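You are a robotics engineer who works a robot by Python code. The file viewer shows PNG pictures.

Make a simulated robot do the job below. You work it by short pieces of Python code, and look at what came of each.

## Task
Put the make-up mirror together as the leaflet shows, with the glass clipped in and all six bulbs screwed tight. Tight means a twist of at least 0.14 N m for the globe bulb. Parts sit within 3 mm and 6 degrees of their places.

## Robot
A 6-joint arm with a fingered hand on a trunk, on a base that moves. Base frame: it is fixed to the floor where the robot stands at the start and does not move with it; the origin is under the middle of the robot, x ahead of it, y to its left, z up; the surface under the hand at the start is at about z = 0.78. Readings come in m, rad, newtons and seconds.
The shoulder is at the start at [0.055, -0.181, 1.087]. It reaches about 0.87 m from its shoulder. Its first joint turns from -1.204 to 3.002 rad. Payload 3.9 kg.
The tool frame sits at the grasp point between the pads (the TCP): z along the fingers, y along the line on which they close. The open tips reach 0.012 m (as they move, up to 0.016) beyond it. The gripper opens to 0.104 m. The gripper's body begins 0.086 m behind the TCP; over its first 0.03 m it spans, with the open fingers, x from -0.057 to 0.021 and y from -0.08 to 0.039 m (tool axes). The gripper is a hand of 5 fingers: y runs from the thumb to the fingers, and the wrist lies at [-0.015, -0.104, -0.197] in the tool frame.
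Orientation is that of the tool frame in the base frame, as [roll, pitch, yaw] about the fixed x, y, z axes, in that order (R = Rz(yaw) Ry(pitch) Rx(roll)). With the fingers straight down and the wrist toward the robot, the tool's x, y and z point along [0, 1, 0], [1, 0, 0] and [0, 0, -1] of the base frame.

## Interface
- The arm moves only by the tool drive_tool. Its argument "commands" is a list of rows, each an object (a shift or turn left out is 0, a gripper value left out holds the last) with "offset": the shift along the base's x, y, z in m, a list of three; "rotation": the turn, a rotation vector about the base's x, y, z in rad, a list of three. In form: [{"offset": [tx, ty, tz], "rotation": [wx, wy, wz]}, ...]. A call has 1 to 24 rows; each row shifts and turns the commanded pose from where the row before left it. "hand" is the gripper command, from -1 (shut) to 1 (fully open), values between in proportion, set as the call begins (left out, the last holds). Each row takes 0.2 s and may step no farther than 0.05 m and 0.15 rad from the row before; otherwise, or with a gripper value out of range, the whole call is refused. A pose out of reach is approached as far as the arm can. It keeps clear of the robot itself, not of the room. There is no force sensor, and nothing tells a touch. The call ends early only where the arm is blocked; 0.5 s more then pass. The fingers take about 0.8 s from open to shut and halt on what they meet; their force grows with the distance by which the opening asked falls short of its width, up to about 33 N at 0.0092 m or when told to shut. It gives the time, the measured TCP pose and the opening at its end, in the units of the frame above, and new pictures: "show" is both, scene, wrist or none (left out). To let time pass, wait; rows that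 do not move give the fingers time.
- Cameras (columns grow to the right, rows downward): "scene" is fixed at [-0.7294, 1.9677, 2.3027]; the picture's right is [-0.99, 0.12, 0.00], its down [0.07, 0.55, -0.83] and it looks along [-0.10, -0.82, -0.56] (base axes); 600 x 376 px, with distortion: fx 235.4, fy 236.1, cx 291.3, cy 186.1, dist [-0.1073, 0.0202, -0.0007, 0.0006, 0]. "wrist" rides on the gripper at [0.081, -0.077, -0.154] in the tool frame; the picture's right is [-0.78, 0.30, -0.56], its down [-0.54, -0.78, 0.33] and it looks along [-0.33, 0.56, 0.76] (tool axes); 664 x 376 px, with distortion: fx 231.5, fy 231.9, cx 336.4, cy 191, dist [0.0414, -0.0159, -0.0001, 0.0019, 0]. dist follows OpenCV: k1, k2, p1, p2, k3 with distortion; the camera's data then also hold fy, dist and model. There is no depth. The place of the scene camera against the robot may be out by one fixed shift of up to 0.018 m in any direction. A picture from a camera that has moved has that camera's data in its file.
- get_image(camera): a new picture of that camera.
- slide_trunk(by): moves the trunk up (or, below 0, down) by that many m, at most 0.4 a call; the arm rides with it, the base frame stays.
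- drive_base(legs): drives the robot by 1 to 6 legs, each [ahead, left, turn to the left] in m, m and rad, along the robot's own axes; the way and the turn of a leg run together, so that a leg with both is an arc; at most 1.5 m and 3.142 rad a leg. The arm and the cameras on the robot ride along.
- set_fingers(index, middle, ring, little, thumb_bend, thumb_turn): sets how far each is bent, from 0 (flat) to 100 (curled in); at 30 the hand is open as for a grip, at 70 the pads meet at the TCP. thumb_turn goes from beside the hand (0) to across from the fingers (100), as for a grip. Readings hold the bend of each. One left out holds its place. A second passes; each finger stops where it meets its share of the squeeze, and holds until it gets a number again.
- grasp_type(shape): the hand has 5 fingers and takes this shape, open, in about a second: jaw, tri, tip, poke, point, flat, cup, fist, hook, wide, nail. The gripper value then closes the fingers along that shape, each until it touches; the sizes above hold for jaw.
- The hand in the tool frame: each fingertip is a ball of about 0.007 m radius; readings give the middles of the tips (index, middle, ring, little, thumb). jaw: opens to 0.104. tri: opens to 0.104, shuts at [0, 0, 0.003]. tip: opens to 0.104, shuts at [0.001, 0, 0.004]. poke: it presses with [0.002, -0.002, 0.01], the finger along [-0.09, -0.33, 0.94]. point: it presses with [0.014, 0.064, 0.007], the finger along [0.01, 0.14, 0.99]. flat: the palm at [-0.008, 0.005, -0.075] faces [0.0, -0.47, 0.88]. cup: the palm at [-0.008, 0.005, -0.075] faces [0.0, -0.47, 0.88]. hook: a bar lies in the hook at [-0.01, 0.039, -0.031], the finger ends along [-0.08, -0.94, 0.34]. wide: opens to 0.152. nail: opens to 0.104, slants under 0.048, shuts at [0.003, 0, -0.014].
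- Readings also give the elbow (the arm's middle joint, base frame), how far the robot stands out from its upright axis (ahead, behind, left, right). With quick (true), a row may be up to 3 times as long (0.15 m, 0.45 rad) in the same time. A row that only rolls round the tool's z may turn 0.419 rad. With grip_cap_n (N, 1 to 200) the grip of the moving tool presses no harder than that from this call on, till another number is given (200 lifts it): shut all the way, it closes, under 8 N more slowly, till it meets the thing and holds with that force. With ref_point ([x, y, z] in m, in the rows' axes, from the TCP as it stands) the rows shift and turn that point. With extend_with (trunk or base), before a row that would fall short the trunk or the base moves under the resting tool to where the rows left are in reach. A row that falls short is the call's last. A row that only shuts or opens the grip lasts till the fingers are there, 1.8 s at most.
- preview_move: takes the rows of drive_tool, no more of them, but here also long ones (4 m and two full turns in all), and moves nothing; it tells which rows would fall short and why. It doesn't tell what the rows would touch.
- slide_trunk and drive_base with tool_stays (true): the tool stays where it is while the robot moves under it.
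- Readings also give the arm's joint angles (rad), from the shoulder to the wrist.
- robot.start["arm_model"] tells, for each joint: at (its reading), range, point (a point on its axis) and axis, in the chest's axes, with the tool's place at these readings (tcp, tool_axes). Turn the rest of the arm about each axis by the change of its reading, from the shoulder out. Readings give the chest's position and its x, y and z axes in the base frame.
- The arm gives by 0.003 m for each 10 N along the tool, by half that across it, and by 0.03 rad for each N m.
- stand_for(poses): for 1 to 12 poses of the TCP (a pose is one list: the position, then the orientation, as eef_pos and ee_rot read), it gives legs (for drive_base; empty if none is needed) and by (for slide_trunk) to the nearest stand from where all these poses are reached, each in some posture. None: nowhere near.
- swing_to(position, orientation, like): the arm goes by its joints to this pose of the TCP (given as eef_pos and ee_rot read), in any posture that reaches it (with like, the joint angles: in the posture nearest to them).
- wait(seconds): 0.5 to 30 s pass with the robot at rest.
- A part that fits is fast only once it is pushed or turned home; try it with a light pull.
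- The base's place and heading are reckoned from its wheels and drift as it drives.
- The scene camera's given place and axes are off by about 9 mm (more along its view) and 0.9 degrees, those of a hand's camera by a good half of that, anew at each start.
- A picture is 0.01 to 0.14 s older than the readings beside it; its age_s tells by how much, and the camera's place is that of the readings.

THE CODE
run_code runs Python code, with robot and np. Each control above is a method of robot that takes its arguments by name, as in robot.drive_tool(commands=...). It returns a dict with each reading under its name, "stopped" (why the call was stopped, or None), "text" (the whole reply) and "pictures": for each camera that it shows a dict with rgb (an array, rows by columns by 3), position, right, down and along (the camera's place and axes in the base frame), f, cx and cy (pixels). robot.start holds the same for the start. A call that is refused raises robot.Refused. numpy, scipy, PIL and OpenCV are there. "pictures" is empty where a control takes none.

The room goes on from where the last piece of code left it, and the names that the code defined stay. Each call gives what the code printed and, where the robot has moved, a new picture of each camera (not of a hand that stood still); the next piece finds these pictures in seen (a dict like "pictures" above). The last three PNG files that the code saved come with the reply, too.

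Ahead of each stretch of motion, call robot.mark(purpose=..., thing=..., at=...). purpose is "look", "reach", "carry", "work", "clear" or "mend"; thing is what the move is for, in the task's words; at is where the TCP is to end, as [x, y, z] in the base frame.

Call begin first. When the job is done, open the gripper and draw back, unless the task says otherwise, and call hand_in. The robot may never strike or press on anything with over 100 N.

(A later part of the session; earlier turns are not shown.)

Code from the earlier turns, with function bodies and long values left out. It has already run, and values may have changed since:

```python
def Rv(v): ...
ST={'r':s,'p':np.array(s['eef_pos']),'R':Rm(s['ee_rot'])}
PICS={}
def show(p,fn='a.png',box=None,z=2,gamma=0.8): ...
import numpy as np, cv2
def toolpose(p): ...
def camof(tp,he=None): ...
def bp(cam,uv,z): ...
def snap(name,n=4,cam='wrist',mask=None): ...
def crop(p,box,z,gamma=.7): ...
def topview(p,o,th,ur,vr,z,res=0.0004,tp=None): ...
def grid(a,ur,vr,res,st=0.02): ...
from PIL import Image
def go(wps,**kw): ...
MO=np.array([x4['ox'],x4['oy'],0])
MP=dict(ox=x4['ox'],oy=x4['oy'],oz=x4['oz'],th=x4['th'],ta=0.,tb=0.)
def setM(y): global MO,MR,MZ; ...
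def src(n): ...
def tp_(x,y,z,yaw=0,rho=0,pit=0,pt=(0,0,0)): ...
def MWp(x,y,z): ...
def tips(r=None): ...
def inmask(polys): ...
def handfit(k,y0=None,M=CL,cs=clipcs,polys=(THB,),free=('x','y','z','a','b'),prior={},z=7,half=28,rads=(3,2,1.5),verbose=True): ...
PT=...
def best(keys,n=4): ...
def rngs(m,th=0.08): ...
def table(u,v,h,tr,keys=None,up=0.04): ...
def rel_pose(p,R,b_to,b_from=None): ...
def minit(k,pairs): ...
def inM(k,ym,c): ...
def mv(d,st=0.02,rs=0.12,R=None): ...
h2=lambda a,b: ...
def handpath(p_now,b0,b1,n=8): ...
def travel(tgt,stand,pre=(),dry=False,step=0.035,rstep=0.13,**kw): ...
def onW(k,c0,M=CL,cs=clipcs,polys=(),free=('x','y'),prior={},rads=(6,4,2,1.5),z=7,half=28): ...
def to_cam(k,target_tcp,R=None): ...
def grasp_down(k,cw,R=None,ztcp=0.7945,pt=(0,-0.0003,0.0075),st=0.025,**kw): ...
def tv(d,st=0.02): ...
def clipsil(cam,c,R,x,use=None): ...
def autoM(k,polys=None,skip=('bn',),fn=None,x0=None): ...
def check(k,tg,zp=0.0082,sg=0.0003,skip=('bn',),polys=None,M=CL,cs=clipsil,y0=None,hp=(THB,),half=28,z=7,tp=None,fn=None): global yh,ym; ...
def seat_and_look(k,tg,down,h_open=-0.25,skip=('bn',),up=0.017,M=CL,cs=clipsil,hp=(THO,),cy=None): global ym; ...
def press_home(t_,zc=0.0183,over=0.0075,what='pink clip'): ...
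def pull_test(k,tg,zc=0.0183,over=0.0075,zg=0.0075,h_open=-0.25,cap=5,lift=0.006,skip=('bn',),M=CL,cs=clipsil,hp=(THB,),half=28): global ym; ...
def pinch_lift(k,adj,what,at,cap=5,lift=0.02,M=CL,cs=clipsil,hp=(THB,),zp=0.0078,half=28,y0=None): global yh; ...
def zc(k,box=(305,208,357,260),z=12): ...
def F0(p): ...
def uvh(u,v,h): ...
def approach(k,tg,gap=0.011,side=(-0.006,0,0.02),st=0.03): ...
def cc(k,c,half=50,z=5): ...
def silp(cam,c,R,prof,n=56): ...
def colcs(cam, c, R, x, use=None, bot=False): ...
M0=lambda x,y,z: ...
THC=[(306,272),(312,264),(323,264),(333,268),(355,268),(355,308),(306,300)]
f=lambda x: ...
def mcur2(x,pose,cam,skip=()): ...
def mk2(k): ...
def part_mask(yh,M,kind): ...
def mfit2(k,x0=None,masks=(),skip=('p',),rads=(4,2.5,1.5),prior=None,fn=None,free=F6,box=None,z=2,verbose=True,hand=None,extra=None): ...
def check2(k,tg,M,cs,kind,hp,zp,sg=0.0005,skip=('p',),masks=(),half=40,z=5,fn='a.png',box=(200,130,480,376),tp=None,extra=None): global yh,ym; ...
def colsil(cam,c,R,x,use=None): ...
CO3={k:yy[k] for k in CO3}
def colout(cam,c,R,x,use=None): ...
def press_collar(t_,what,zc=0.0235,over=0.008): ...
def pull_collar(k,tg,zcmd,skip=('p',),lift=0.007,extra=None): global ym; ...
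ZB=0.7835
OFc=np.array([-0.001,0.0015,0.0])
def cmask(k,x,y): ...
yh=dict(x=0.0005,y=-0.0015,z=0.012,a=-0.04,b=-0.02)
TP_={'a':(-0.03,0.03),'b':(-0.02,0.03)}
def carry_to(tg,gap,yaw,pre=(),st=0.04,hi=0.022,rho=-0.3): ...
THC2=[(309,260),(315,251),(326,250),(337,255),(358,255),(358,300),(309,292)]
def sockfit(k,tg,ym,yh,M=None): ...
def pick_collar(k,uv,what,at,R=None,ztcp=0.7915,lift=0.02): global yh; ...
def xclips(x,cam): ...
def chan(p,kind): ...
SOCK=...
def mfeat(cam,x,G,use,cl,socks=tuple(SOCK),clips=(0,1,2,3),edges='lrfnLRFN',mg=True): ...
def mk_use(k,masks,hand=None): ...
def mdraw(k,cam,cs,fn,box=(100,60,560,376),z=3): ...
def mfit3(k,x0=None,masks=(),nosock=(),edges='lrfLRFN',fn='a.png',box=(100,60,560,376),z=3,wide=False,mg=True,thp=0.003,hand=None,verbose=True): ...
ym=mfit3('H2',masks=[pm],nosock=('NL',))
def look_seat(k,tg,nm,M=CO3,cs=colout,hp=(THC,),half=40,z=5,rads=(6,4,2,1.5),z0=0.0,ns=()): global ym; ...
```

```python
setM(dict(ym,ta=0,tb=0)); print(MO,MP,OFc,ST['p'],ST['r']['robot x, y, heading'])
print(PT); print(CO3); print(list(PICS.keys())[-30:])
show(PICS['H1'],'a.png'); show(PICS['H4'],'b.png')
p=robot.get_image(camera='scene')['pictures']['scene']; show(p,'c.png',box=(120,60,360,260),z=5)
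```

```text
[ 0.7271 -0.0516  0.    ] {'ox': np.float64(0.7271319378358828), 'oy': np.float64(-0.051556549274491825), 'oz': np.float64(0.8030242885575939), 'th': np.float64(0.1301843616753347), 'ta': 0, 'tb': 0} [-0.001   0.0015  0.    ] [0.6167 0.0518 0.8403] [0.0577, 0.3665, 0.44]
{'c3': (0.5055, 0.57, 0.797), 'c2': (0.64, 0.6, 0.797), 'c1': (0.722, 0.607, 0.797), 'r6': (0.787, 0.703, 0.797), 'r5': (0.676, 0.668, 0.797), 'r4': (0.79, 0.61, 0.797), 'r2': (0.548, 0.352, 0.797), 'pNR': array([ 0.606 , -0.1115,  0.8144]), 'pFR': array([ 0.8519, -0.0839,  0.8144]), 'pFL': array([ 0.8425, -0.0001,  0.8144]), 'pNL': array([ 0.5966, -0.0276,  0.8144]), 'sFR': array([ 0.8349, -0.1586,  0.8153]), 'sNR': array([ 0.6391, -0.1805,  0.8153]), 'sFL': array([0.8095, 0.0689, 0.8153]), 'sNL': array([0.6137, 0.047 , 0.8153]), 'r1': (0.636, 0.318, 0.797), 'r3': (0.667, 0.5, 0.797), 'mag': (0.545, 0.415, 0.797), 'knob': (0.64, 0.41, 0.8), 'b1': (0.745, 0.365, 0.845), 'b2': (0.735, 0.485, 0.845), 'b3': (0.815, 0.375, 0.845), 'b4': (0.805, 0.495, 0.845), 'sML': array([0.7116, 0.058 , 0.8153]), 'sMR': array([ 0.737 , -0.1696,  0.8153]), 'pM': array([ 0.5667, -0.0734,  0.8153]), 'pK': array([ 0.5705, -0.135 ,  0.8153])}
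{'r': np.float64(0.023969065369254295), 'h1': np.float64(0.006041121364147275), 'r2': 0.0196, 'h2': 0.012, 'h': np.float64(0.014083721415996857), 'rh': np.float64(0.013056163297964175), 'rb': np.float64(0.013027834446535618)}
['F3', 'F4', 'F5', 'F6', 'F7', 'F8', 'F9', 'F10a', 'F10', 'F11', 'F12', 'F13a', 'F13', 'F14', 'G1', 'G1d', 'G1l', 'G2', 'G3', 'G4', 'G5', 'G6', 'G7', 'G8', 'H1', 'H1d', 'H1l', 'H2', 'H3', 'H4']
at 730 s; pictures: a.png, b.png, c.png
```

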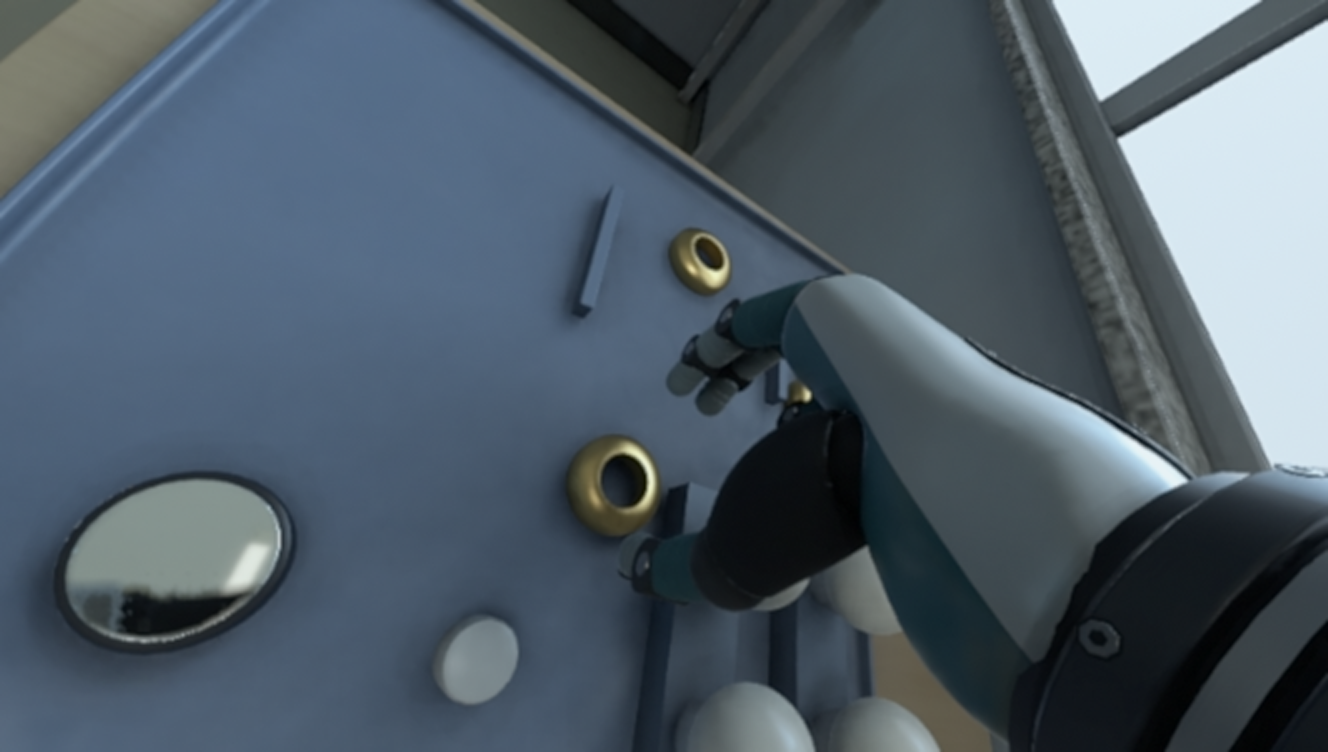

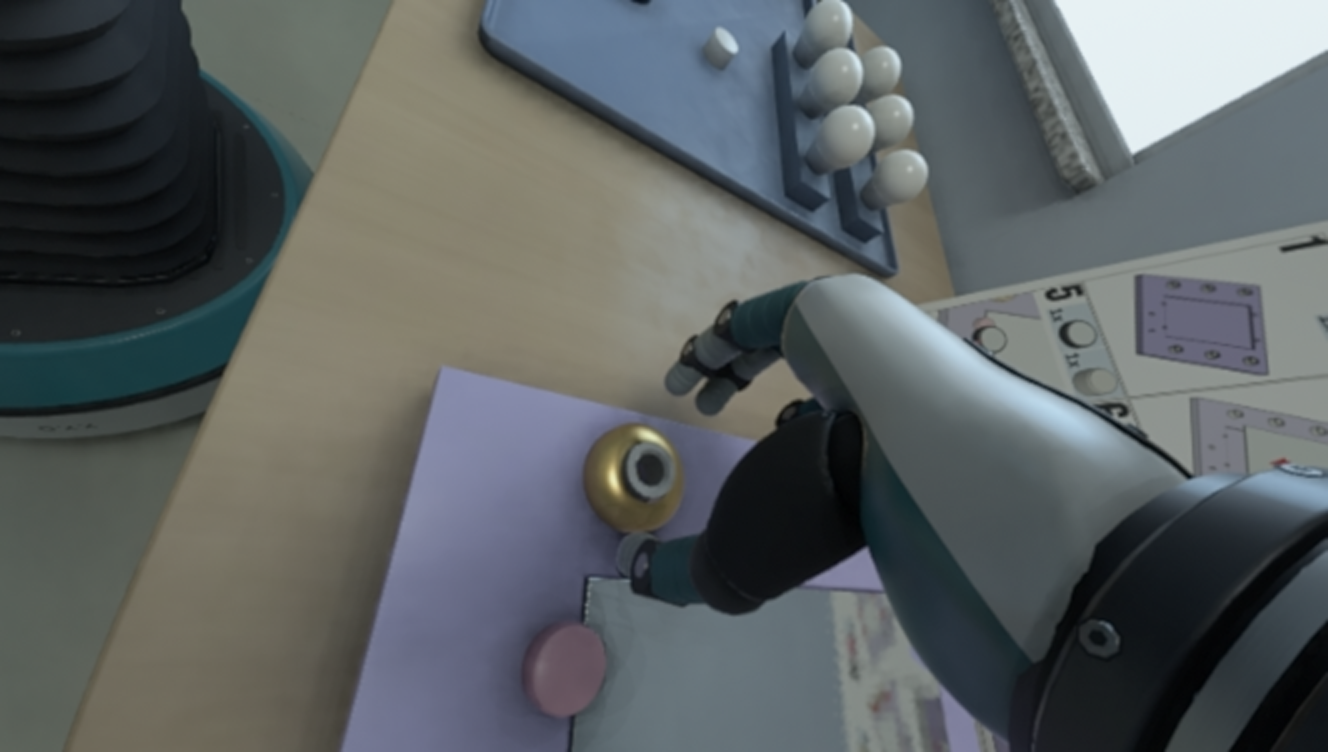

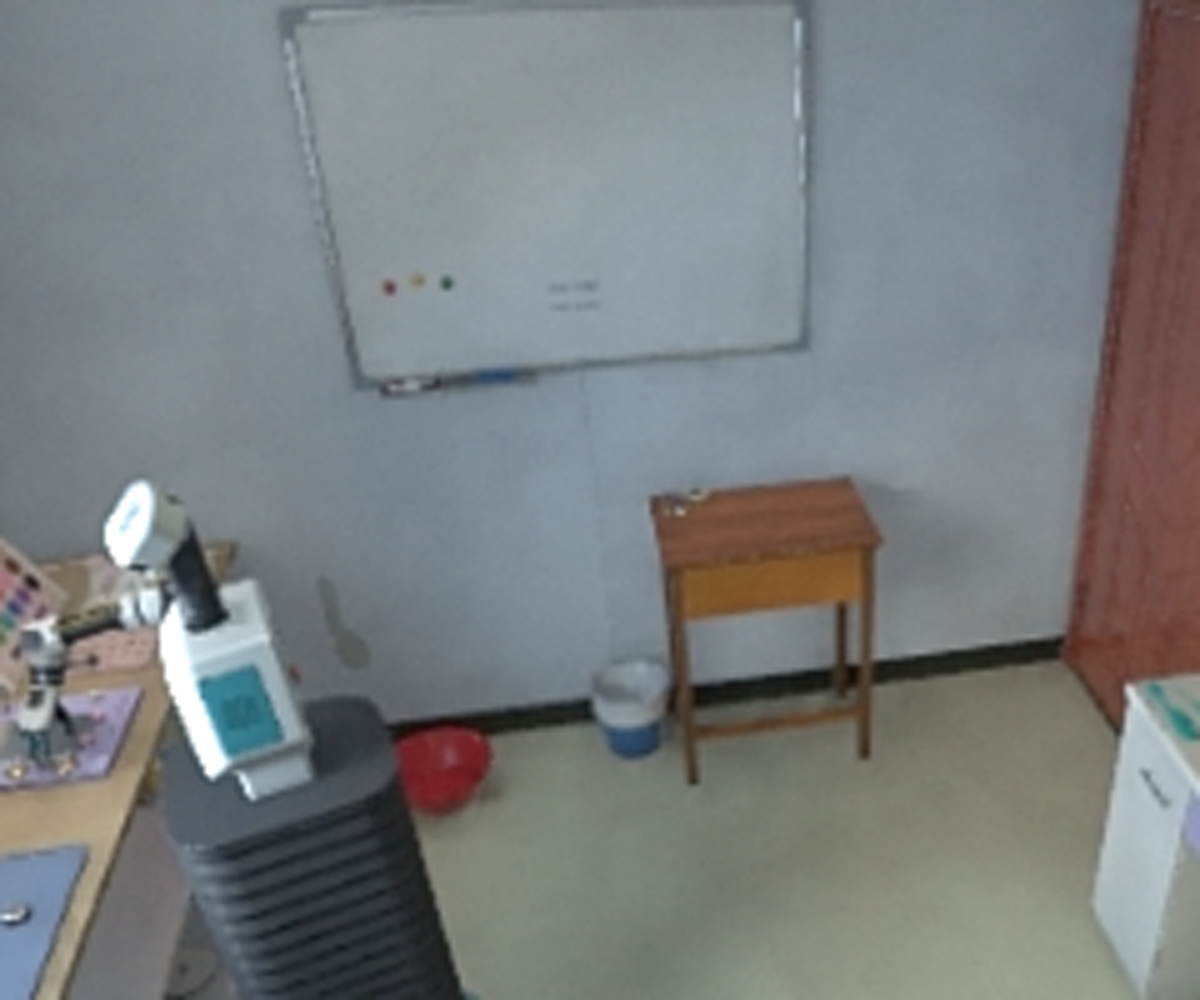

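```python
ims=[]
for k in ['H1','F1','F2']:
    a=topview(PICS[k],(0,0),0,(0.50,0.86),(0.34,0.80),ZB+0.007,res=0.0008); ims.append(grid(a,(0.50,0.86),(0.34,0.80),0.0008,0.05))
Image.fromarray(np.hstack(ims)).save('a.png')
c5=onW('H1',bp(camof(toolpose(PICS['H1'])),[(350,130)],ZB+0.007)[0]-[0,0,0.007],M=CO3,cs=colout,polys=(THC,),half=36,z=5); print(c5)
TS=uvh(0.10,0.52,0.69); print(TS)
tg=tp_(c5[0],c5[1],0.835,40,-0.4)
travel(tg,TS,pre=[(ST['p']+[-0.01,0,0.02],ST['R'])],dry=True)
for st in [(0.10,0.52,0.69),(0.10,0.45,0.6),(0.12,0.42,0.6),(0.12,0.40,0.7),(0.13,0.35,0.6)]: table(*st,0.15,keys=['r5','r4','r6','sFR','sMR','sNR'])
```

```text
n 68 med 0.332 x=2.22(0.13) y=3.46(0.17)
[0.6669 0.6843 0.7835]
(np.float64(0.03709092040338946), np.float64(0.5189871207125757), np.float64(0.7087843616753347))
arm to [0.709 0.359 0.835] yaw 24.6 margin 0.31 hand path x [0.71 0.71 0.71 0.7  0.7  0.69 0.69 0.68 0.67] base u max 0.099
NOT MOVED
(0.1, 0.52, 0.69, 0.15) r5[-30..120] r4[-30..60] r6[0..50] sFR[-] sMR[-] sNR[-]
(0.1, 0.45, 0.6, 0.15) r5[50..100] r4[0..50] r6[-] sFR[-] sMR[-] sNR[-90..-90]
(0.12, 0.42, 0.6, 0.15) r5[60..100] r4[0..60] r6[-] sFR[-] sMR[-50..-30] sNR[-110..-110]
(0.12, 0.4, 0.7, 0.15) r5[50..110] r4[-10..60] r6[-] sFR[-] sMR[-70..-70] sNR[-120..-120]
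(0.13, 0.35, 0.6, 0.15) r5[-] r4[-] r6[-] sFR[-] sMR[-90..-70,10..10] sNR[-120..-120]
at 730 s; pictures: a.png
```

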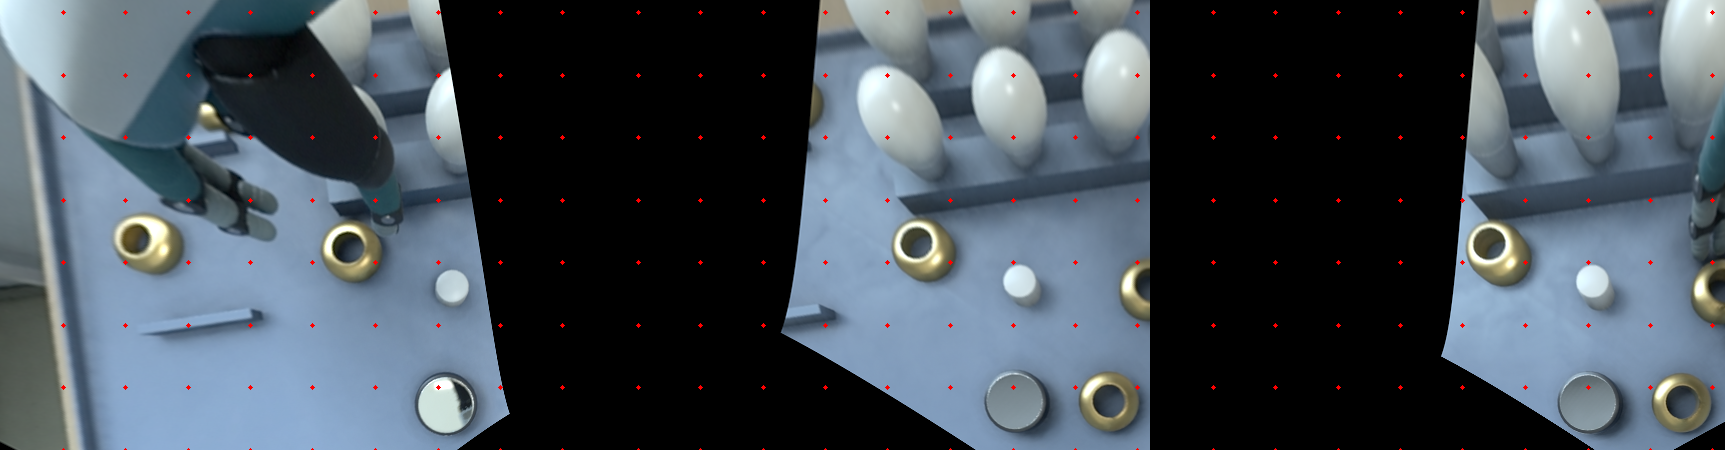

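```python
robot.mark(purpose='reach',thing='gold collar 4',at=[round(float(c5[0]),3),round(float(c5[1]),3),0.792])
tg=tp_(c5[0]-0.01,c5[1],0.895,40,-0.4)
r=travel(tg,TS,pre=[(ST['p']+[0.0,0.01,0.03],ST['R'])])
p=snap('I1',6); show(p,'a.png')
```

```text
arm to [0.699 0.361 0.895] yaw 24.6 margin 0.31 hand path x [0.7  0.7  0.7  0.69 0.69 0.68 0.68 0.67 0.66] base u max 0.099
t 734.6 pos [0.6605, 0.6808, 0.8944] rot [-3.137, -0.002, 2.264] gap 0.0591 q [0.522, 0.136, 0.0, 1.599, 0.129, -1.449, 0.01] stopped None
[0.0369, 0.521, 0.699] 
I1 7 tcp [0.6607 0.6832 0.8935] err mm [ 0.174   2.3636 -0.9153] rot err [0.0003 0.0051 0.0028]
at 735 s; pictures: scene, wrist, a.png
```

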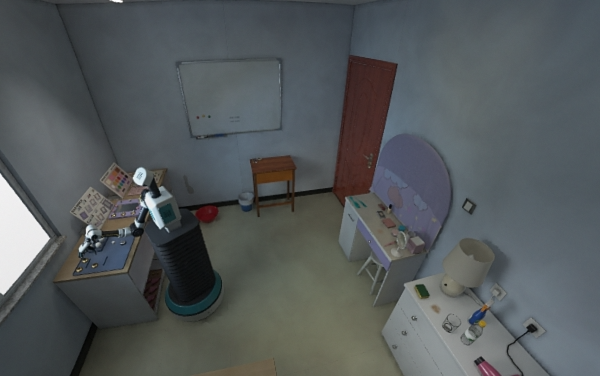

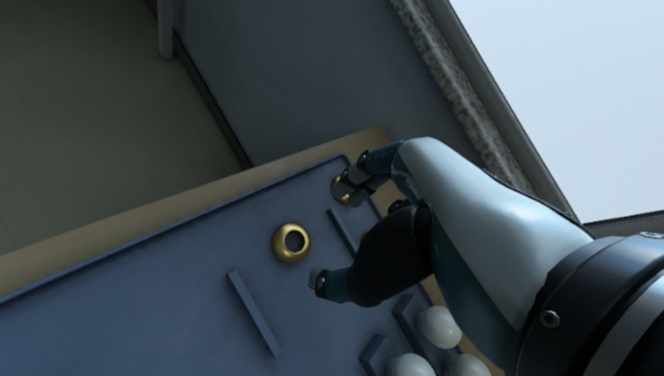

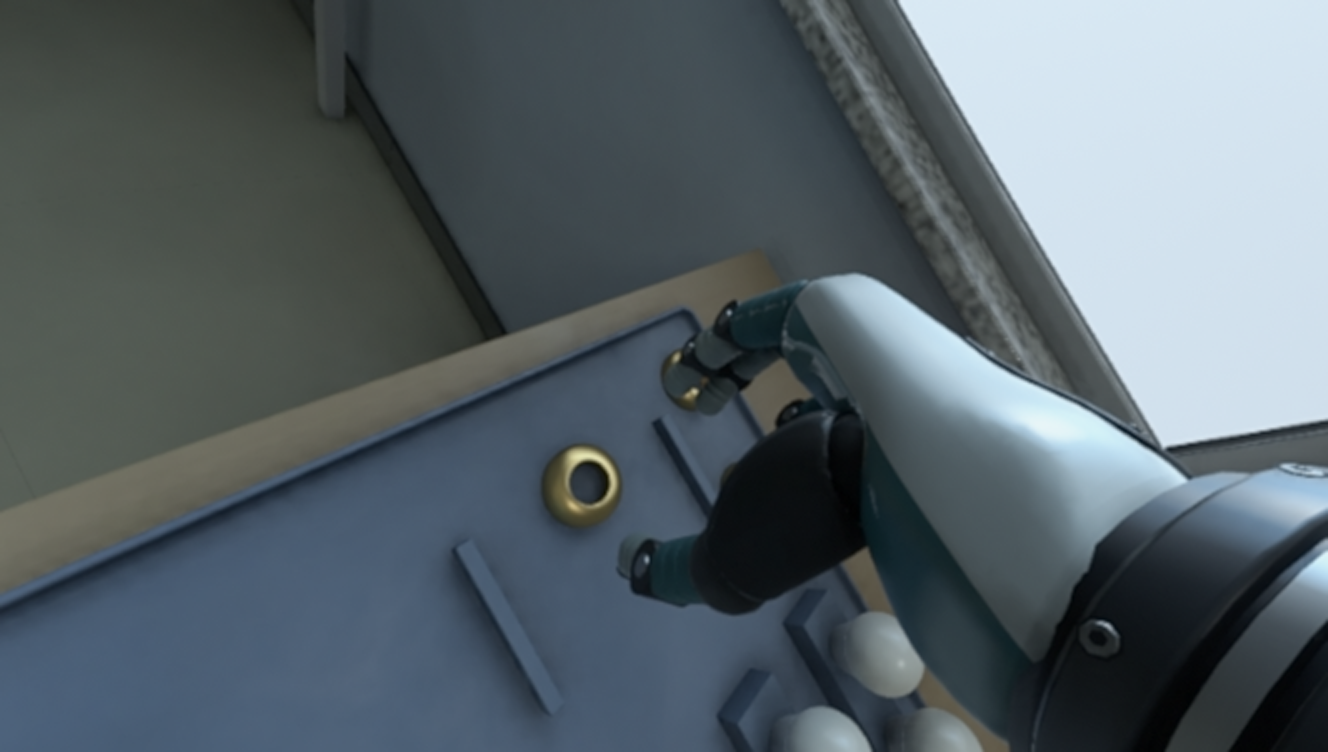

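```python
cw=onW('I1',bp(camof(toolpose(PICS['I1'])),[(291,243)],ZB+0.007)[0]-[0,0,0.007],M=CO3,cs=colout,polys=(THC,),half=36,z=5); print(cw,c5)
if np.linalg.norm(cw-c5)<0.015:
    pick_collar('I1',(291,243),'gold collar 4',MWp(*SOCK['FR'][:2],0.012) if len(SOCK['FR'])>=2 else None,R=tp_(0,0,0,39.7,-0.4)[1])
print(SOCK)
```

```text
n 68 med 0.418 x=2.37(0.10) y=0.40(0.14)
[0.6683 0.6858 0.7835] [0.6669 0.6843 0.7835]
n 68 med 0.418 x=2.37(0.10) y=0.40(0.14)
[0.6683 0.6858 0.7835]
t 736.4 pos [0.6676, 0.6843, 0.7962] rot [-3.141, 0.0, 2.264] gap 0.0589 q [0.466, 0.119, 0.0, 1.353, 0.122, -1.141, -0.019] stopped None
  err mm [0.2 1.4 3.8] rad [ 0.004 -0.005  0.   ]
tips [[9.3, 36.4, 4.0], [-9.0, 36.6, 3.0], [0.3, -37.9, 2.7]] z [0.7922 0.7932 0.7935]
I1d 7 tcp [0.6672 0.6854 0.7951] err mm [-0.1515  2.5295  2.6511] rot err [ 0.0086 -0.0013 -0.0003]
n 68 med 0.2 x=-0.12(0.17) y=1.02(0.17) z=12.57(0.34) a=-11.94(7.59) b=-11.07(8.44)
tips [[7.7, 30.4, 4.3], [-9.4, 28.7, 3.0], [-0.6, -29.7, 3.4]] z [0.7923 0.7936 0.7932]
t 738.8 pos [0.6674, 0.6831, 0.8141] rot [-3.135, -0.002, 2.265] gap 0.0432 q [0.471, 0.122, 0.0, 1.408, 0.122, -1.206, -0.012] stopped None
  err mm [-0.   0.3  1.7] rad [0.002 0.001 0.001]
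tips [[8.5, 29.4, 3.3], [-9.1, 28.3, 4.0], [-0.6, -29.7, 3.4]] z [0.8106 0.8099 0.8109]
I1l 7 tcp [0.6656 0.6843 0.8123] err mm [-1.8464  1.5109 -0.0957] rot err [ 0.0044  0.0041 -0.0005]
n 66 med 0.194 x=0.12(0.18) y=0.20(0.22) z=12.31(0.34) a=-8.87(7.03) b=-17.34(7.66)
{'NL': (-0.09846, 0.11453), 'ML': (0, 0.11453), 'FL': (0.09846, 0.11453), 'NR': (-0.09846, -0.11453), 'MR': (0, -0.11453), 'FR': (0.09846, -0.11453)}
at 739 s; pictures: scene, wrist, a.png
```

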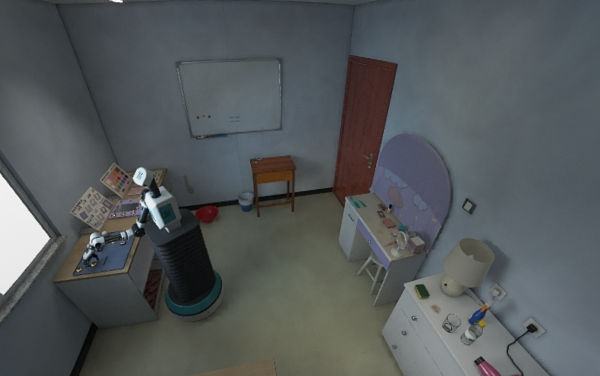

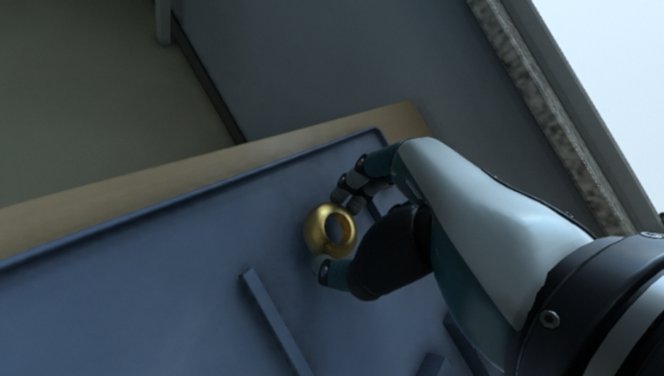

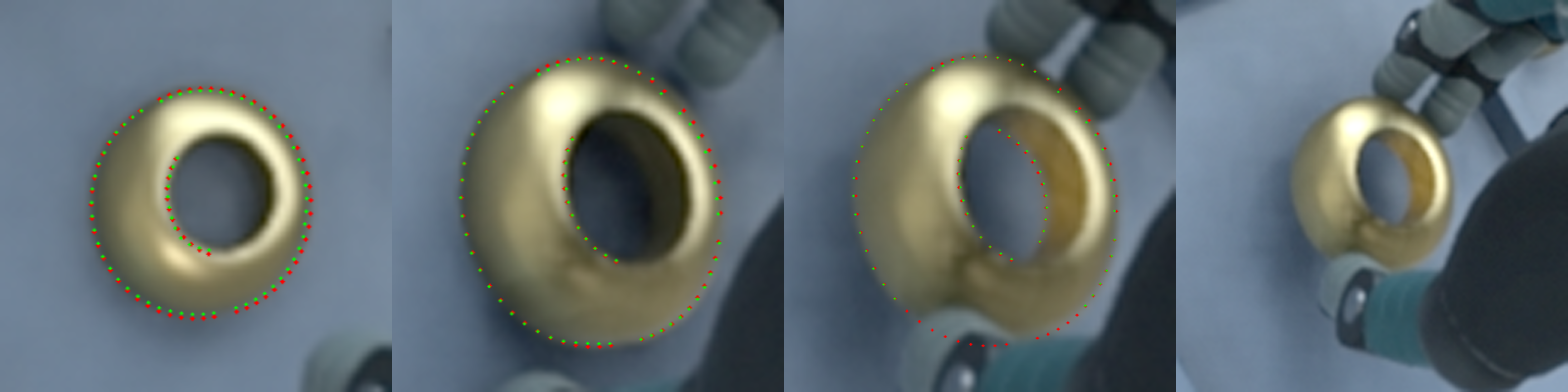

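```python
SM=uvh(0.128,0.11,0.29); tg=np.r_[SOCK['FR'],0]
P=MWp(0.07,-0.11,0); t=tp_(P[0],P[1],0.892,10,-0.3)
travel(t,SM,pre=[(ST['p']+[0.0,-0.005,0.04],ST['R'],0.015)],step=0.025,dry=True)
w=rel_pose(*t,SM); print(handpath(w[0],ST['r']['robot x, y, heading'],SM).round(3))
```

```text
arm to [0.782 0.538 0.892] yaw 32.4 margin 0.3 hand path x [0.78 0.8  0.81 0.82 0.83 0.83 0.83 0.82 0.81] base u max 0.133
NOT MOVED
[[ 0.782  0.538  0.091]
 [ 0.8    0.453  0.104]
 [ 0.814  0.368  0.115]
 [ 0.824  0.281  0.123]
 [ 0.83   0.195  0.129]
 [ 0.832  0.108  0.132]
 [ 0.829  0.021  0.133]
 [ 0.822 -0.065  0.131]
 [ 0.811 -0.152  0.127]]
at 739 s; pictures: none, as the robot has not moved
```

```python
P=MWp(-0.02,-0.105,0); t=tp_(P[0],P[1],0.892,10,-0.3)
r=travel(t,SM,pre=[(ST['p']+[0.0,-0.005,0.035],ST['R'],0.015)],step=0.025)
p=snap('I2',8); yh=handfit('I2',yh,M=CO3,cs=colsil,polys=(THC2,),prior={'z':(0.012,0.0005),**TP_},half=40,z=5); pm=part_mask(yh,CO3,'collar')
ym=mfit3('I2',masks=[pm],wide=True,nosock=('FL','ML','NL'),box=(0,0,664,376),z=2)
```

```text
arm to [0.701 0.498 0.892] yaw 32.4 margin 0.3 hand path x [0.7  0.72 0.73 0.74 0.74 0.74 0.74 0.73 0.72] base u max 0.133
t 745.3 pos [0.7286, -0.1436, 0.8928] rot [-3.134, 0.0, 1.764] gap 0.0419 q [0.209, 0.726, 0.0, 1.773, 0.59, -1.279, 0.271] stopped None
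[0.1155, 0.1146, 0.326] 
I2 9 tcp [ 0.7292 -0.1405  0.8919] err mm [ 0.603   3.1371 -0.8894] rot err [ 0.0036  0.0027 -0.0005]
n 66 med 0.143 x=-0.24(0.21) y=1.37(0.25) z=14.35(0.43) a=-61.09(7.64) b=-38.47(7.36)
n 63 med 0.221 ox=723.72(0.11) oy=-49.55(0.19) oz=802.09(0.26) th=145.79(1.35) ta=2.74(2.43) tb=1.20(2.30)
at 745 s; pictures: scene, wrist, a.png
```

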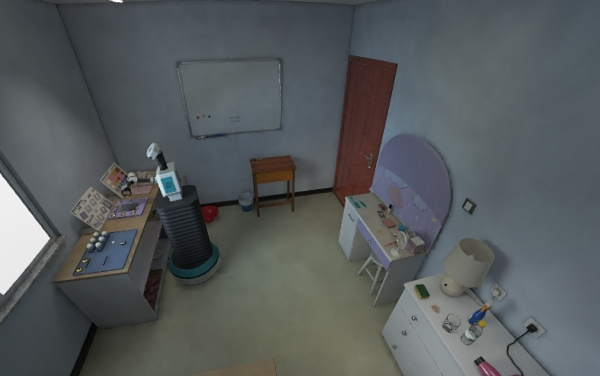

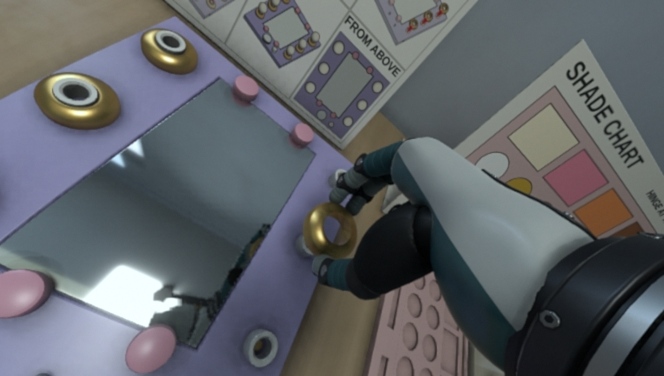

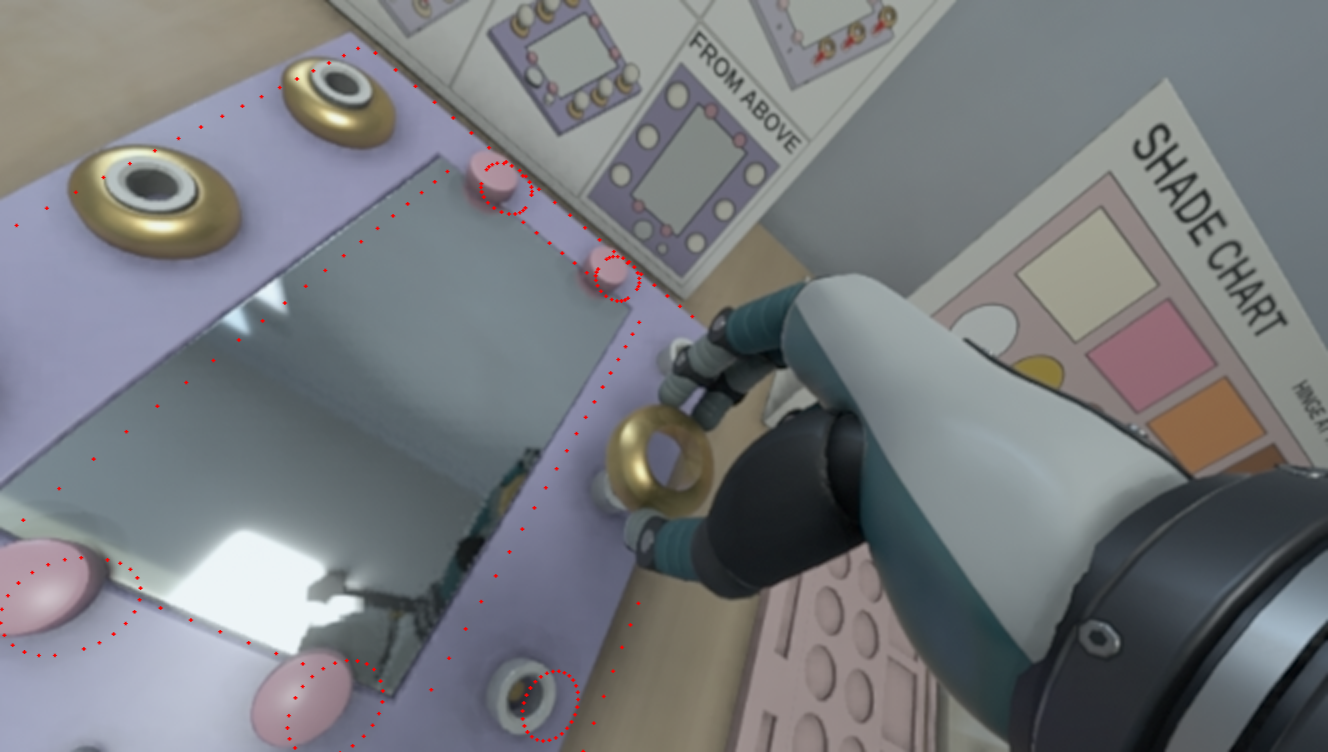

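```python
x0=minit('I2',[((-0.09846,-0.11453,0.0179),(259.5,348)),((0,0.11453,0.0179),(75.5,92)),((0.09846,0.11453,0.0179),(170,42)),((0.12366,-0.04223,0.011),(303,133)),((-0.12366,-0.04223,0.011),(150,348))]); print(x0)
ym=mfit3('I2',x0,masks=[pm],wide=True,nosock=('FL','ML','NL'),box=(0,0,664,376),z=2)
yh=handfit('I2',yh,M=CO3,cs=colsil,polys=(THC2,),prior={'z':(0.014,0.002),**TP_},half=40,z=5); tips()
Image.fromarray(np.hstack([cv2.resize(handfit.im,(420,420)),cv2.resize(crop(PICS['I2'],(265,170,395,300),4,.6),(420,420)),cv2.resize(crop(PICS['I1l'],(265,170,395,300),4,.6),(420,420))])).save('b.png')
```

```text
{'ox': np.float64(0.7204330970719135), 'oy': np.float64(-0.03887151530336713), 'oz': np.float64(0.8030242885575939), 'th': np.float64(0.13474710788549554), 'ta': 0, 'tb': 0}
n 223 med 0.195 ox=722.23(0.04) oy=-38.93(0.04) oz=801.95(0.07) th=138.11(0.23) ta=-2.18(0.69) tb=-0.22(0.69)
n 66 med 0.159 x=-0.56(0.20) y=1.76(0.23) z=15.07(0.39) a=-64.74(7.35) b=-42.27(7.43)
tips [[9.7, 29.5, 2.7], [-9.1, 28.3, 4.0], [1.4, -28.8, 2.9]] z [0.8899 0.8886 0.8901]
at 745 s; pictures: a.png, b.png
```

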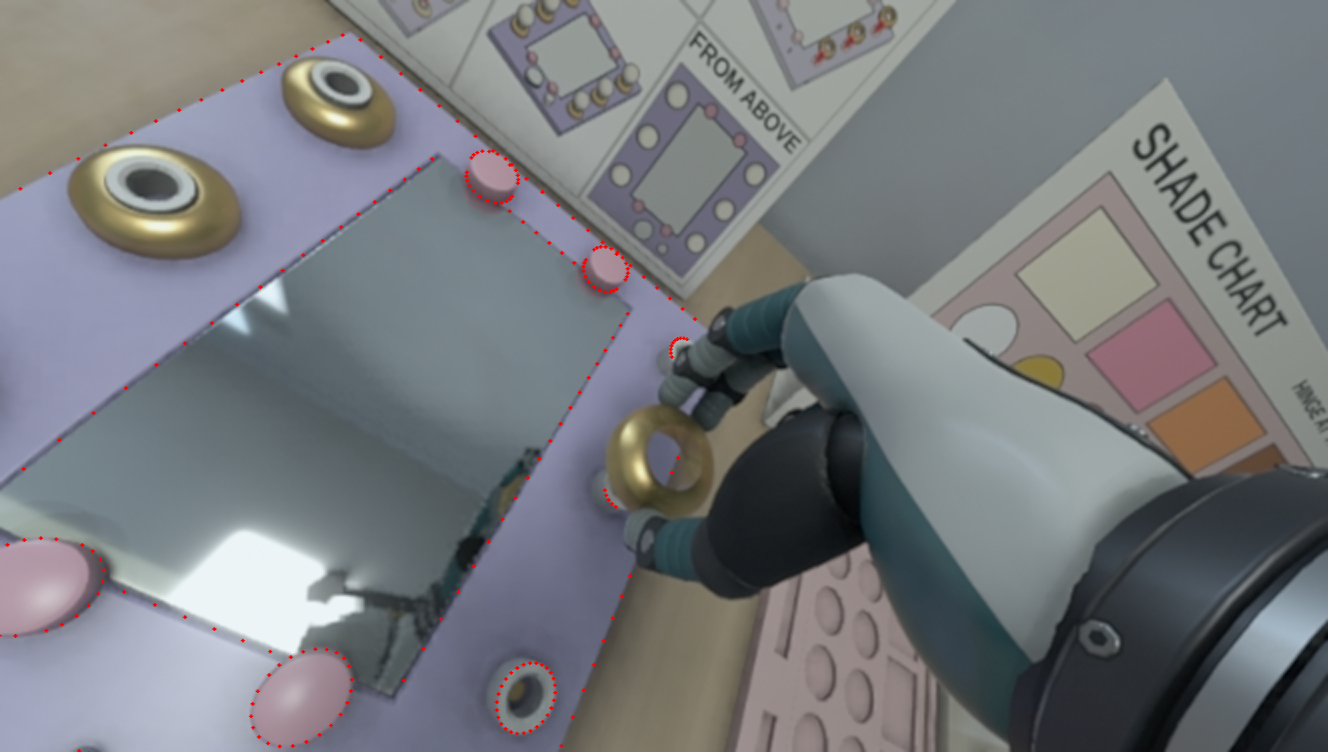

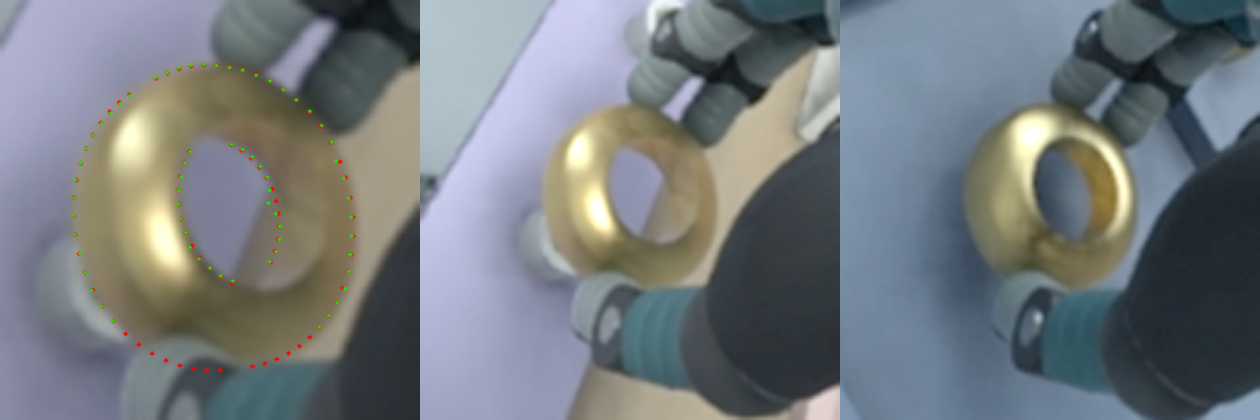

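```python
setM(dict(ym,ta=0,tb=0)); tg=np.r_[SOCK['MR'],0]
def check3(k,tg,nos,M=CO3,cs=colsil,hp=(THC2,),zp=None,sg=0.002,kind='collar',half=40,z=5):
    global ym,yh
    p=snap(k,8); yh=handfit(k,yh,M=M,cs=cs,polys=hp,prior={'z':(zp or yh['z'],sg),**TP_},half=half,z=z); pm=part_mask(yh,M,kind)
    ym=mfit3(k,masks=[pm],nosock=nos,box=(150,100,500,376),z=3)
    cur,Rr=inM(k,ym,[yh['x'],yh['y'],yh['z']]); up=Rr@Rv([yh['a'],yh['b'],0])@[0,0,-1]
    Image.fromarray(np.hstack([cv2.resize(handfit.im,(420,420)),cv2.resize(crop(p,(265,170,395,300),4,.6),(420,420))])).save('b.png')
    print('part - target mm',((cur-tg)*1000).round(2),'tilt deg',np.degrees(up[:2]).round(1),'tcp z over frame',(inM(k,ym,[0,0,0])[0][2]*1000).round(1)); return cur-tg
robot.mark(purpose='carry',thing='gold collar 4',at=[round(float(v),3) for v in MWp(*tg)+[0,0,0.015]])
cur,Rr=inM('I2',ym,[yh['x'],yh['y'],yh['z']]); d=tg+[0,0,0.0235]-cur; print(d)
r=go([mv(d+[0,0,0.018],0.015),mv(d+[0,0,0.006],0.012),mv(d,0.006)],smooth=1); tips()
e=check3('I3',tg,('MR',))
```

```text
[ 0.0054 -0.0124 -0.0511]
t 746.7 pos [0.7368, -0.1558, 0.8407] rot [-3.134, -0.002, 1.764] gap 0.0419 q [0.202, 0.668, 0.0, 1.627, 0.564, -1.155, 0.18] stopped None
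  err mm [ 1.1 -0.6 -1. ] rad [ 0.002  0.    -0.   ]
tips [[9.7, 29.5, 2.7], [-9.1, 28.3, 4.0], [1.4, -28.8, 2.9]] z [0.8378 0.8365 0.838 ]
I3 9 tcp [ 0.7378 -0.1547  0.8389] err mm [ 2.1041  0.4454 -2.7848] rot err [0.0048 0.0023 0.0002]
n 66 med 0.1 x=-0.05(0.21) y=0.82(0.25) z=13.48(0.45) a=-50.17(9.85) b=-55.09(9.38)
n 171 med 0.235 ox=722.79(0.05) oy=-39.90(0.04) oz=800.16(0.07) th=138.38(0.29) ta=-0.97(0.79) tb=-0.94(0.66)
part - target mm [-0.25 -1.23 25.1 ] tilt deg [-2.5  2.7] tcp z over frame 38.6
at 747 s; pictures: scene, wrist, a.png, b.png
```

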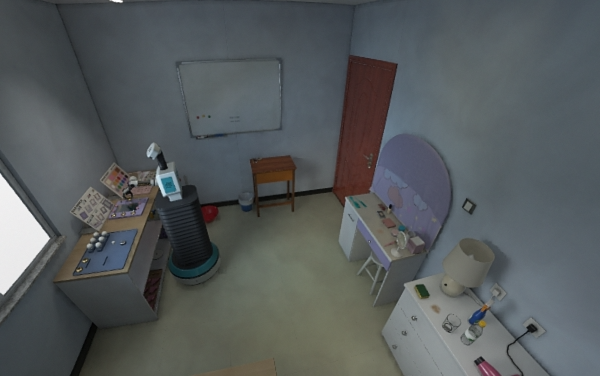

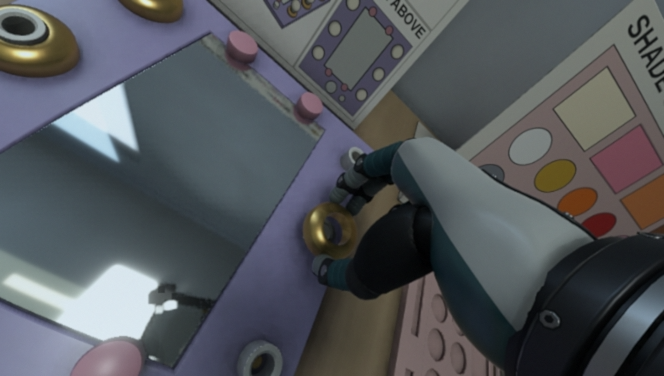

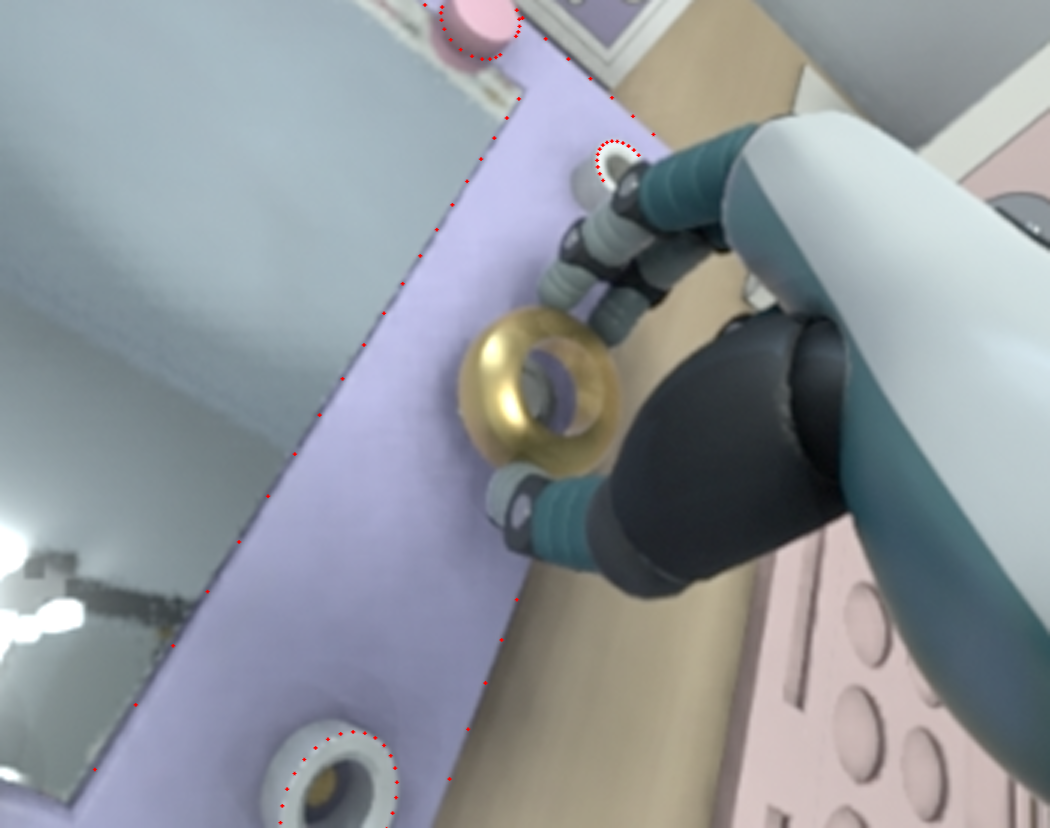

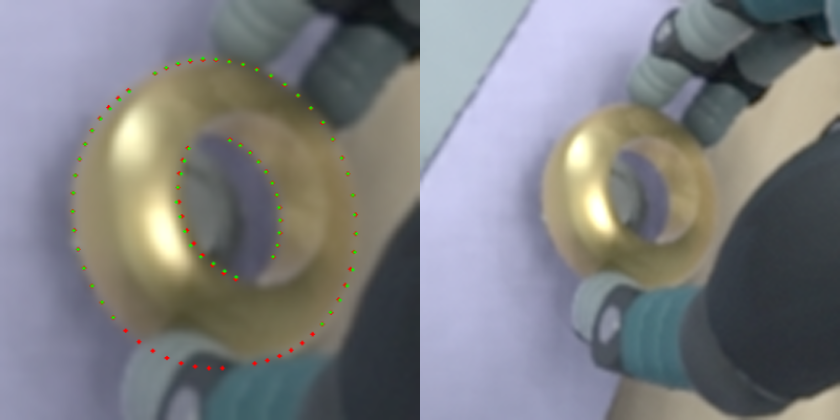

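```python
r=go([mv([-e[0],-e[1],-0.003],0.003),mv([-e[0],-e[1],-0.0205],0.003)]); tips()
e=check3('I4',tg,('MR',))
```

```text
t 748.8 pos [0.7371, -0.1546, 0.8209] rot [-3.134, -0.002, 1.764] gap 0.0424 q [0.197, 0.632, 0.0, 1.583, 0.538, -1.112, 0.154] stopped None
  err mm [ 1.3 -0.7 -0.3] rad [ 0.002  0.    -0.   ]
tips [[9.2, 29.6, 3.2], [-9.1, 28.3, 4.0], [1.4, -28.8, 2.9]] z [0.8175 0.8167 0.8182]
I4 9 tcp [ 0.7376 -0.1522  0.8193] err mm [ 1.7783  1.7327 -1.8697] rot err [0.0042 0.0014 0.0005]
n 54 med 0.139 x=-0.93(0.23) y=0.81(0.28) z=13.45(0.49) a=-52.03(9.14) b=-90.87(10.72)
n 147 med 0.209 ox=723.21(0.06) oy=-38.92(0.04) oz=801.94(0.07) th=139.23(0.37) ta=-2.16(0.74) tb=-1.64(0.69)
part - target mm [-0.76 -0.46  3.62] tilt deg [-2.7  4.7] tcp z over frame 17.1
at 749 s; pictures: scene, wrist, a.png, b.png
```

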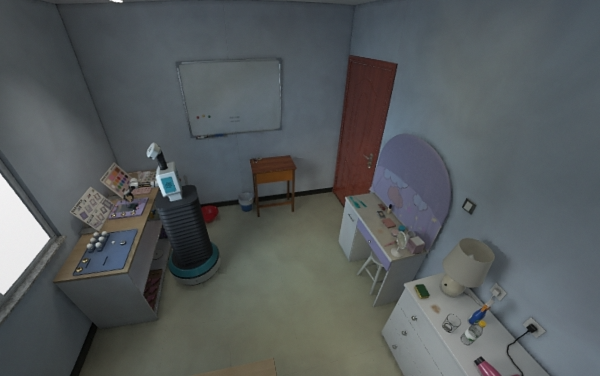

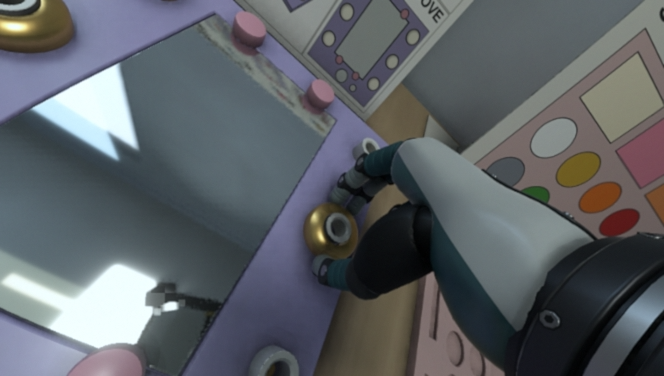

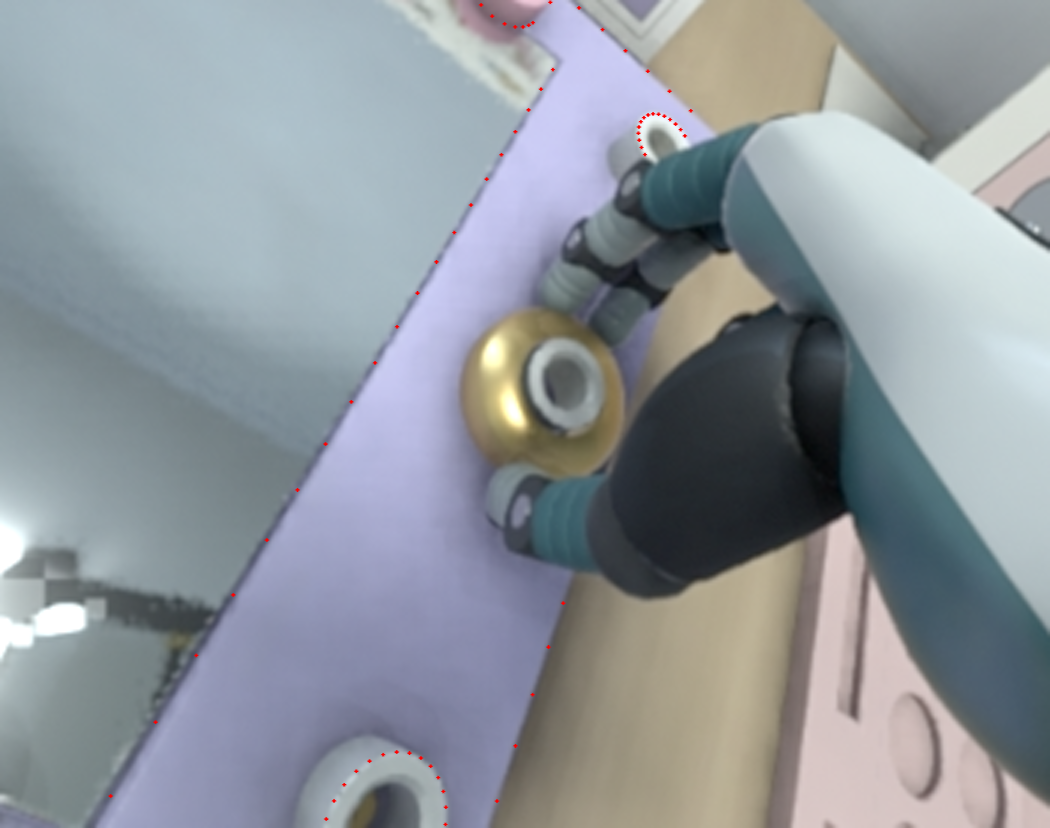

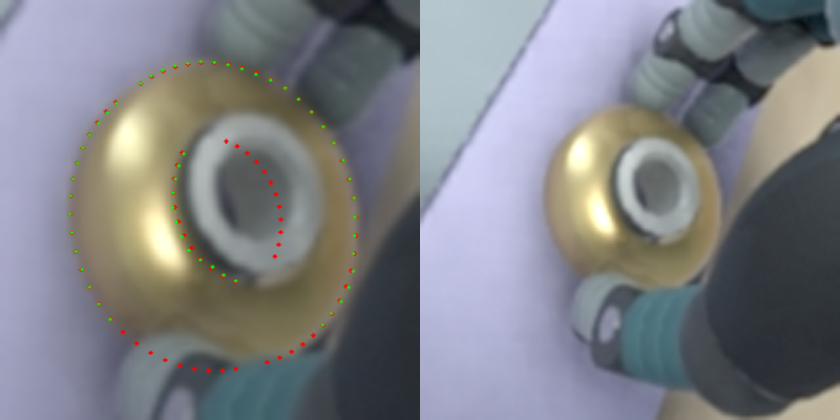

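```python
r=go([mv([0,0,-0.002],0.002)],quiet=True)
robot.mark(purpose='clear',thing='gold collar 4',at=[round(float(v),3) for v in ST['p']+[0,0,0.025]])
r=go([mv([0,0,0]),mv([0,0,0.001]),mv([0,0,0.009],0.008),mv([0,0,0.025],0.016)],hand=0.154,grip_cap_n=30)
t=look_seat('I5',tg,False,ns=('MR',))
```

```text
t 751.5 pos [0.7359, -0.1542, 0.843] rot [-3.134, -0.002, 1.762] gap 0.0598 q [0.199, 0.667, 0.0, 1.637, 0.56, -1.161, 0.185] stopped None
  err mm [ 0.1 -0.3 -1.2] rad [ 0.002  0.    -0.002]
I5 9 tcp [ 0.7359 -0.1522  0.8423] err mm [ 0.1051  1.7008 -1.8716] rot err [ 0.0052  0.003  -0.0016]
n 180 med 0.205 ox=722.07(0.04) oy=-38.88(0.04) oz=802.32(0.06) th=136.91(0.27) ta=-0.72(0.69) tb=-0.42(0.61)
n 65 med 0.116 x=-0.52(0.21) y=-0.35(0.18) z=-0.25(0.43) a=-42.23(8.24) b=-48.24(8.43)
tcp - target [-1.8  0.3 39.9]
at 752 s; pictures: scene, wrist, b.png
```

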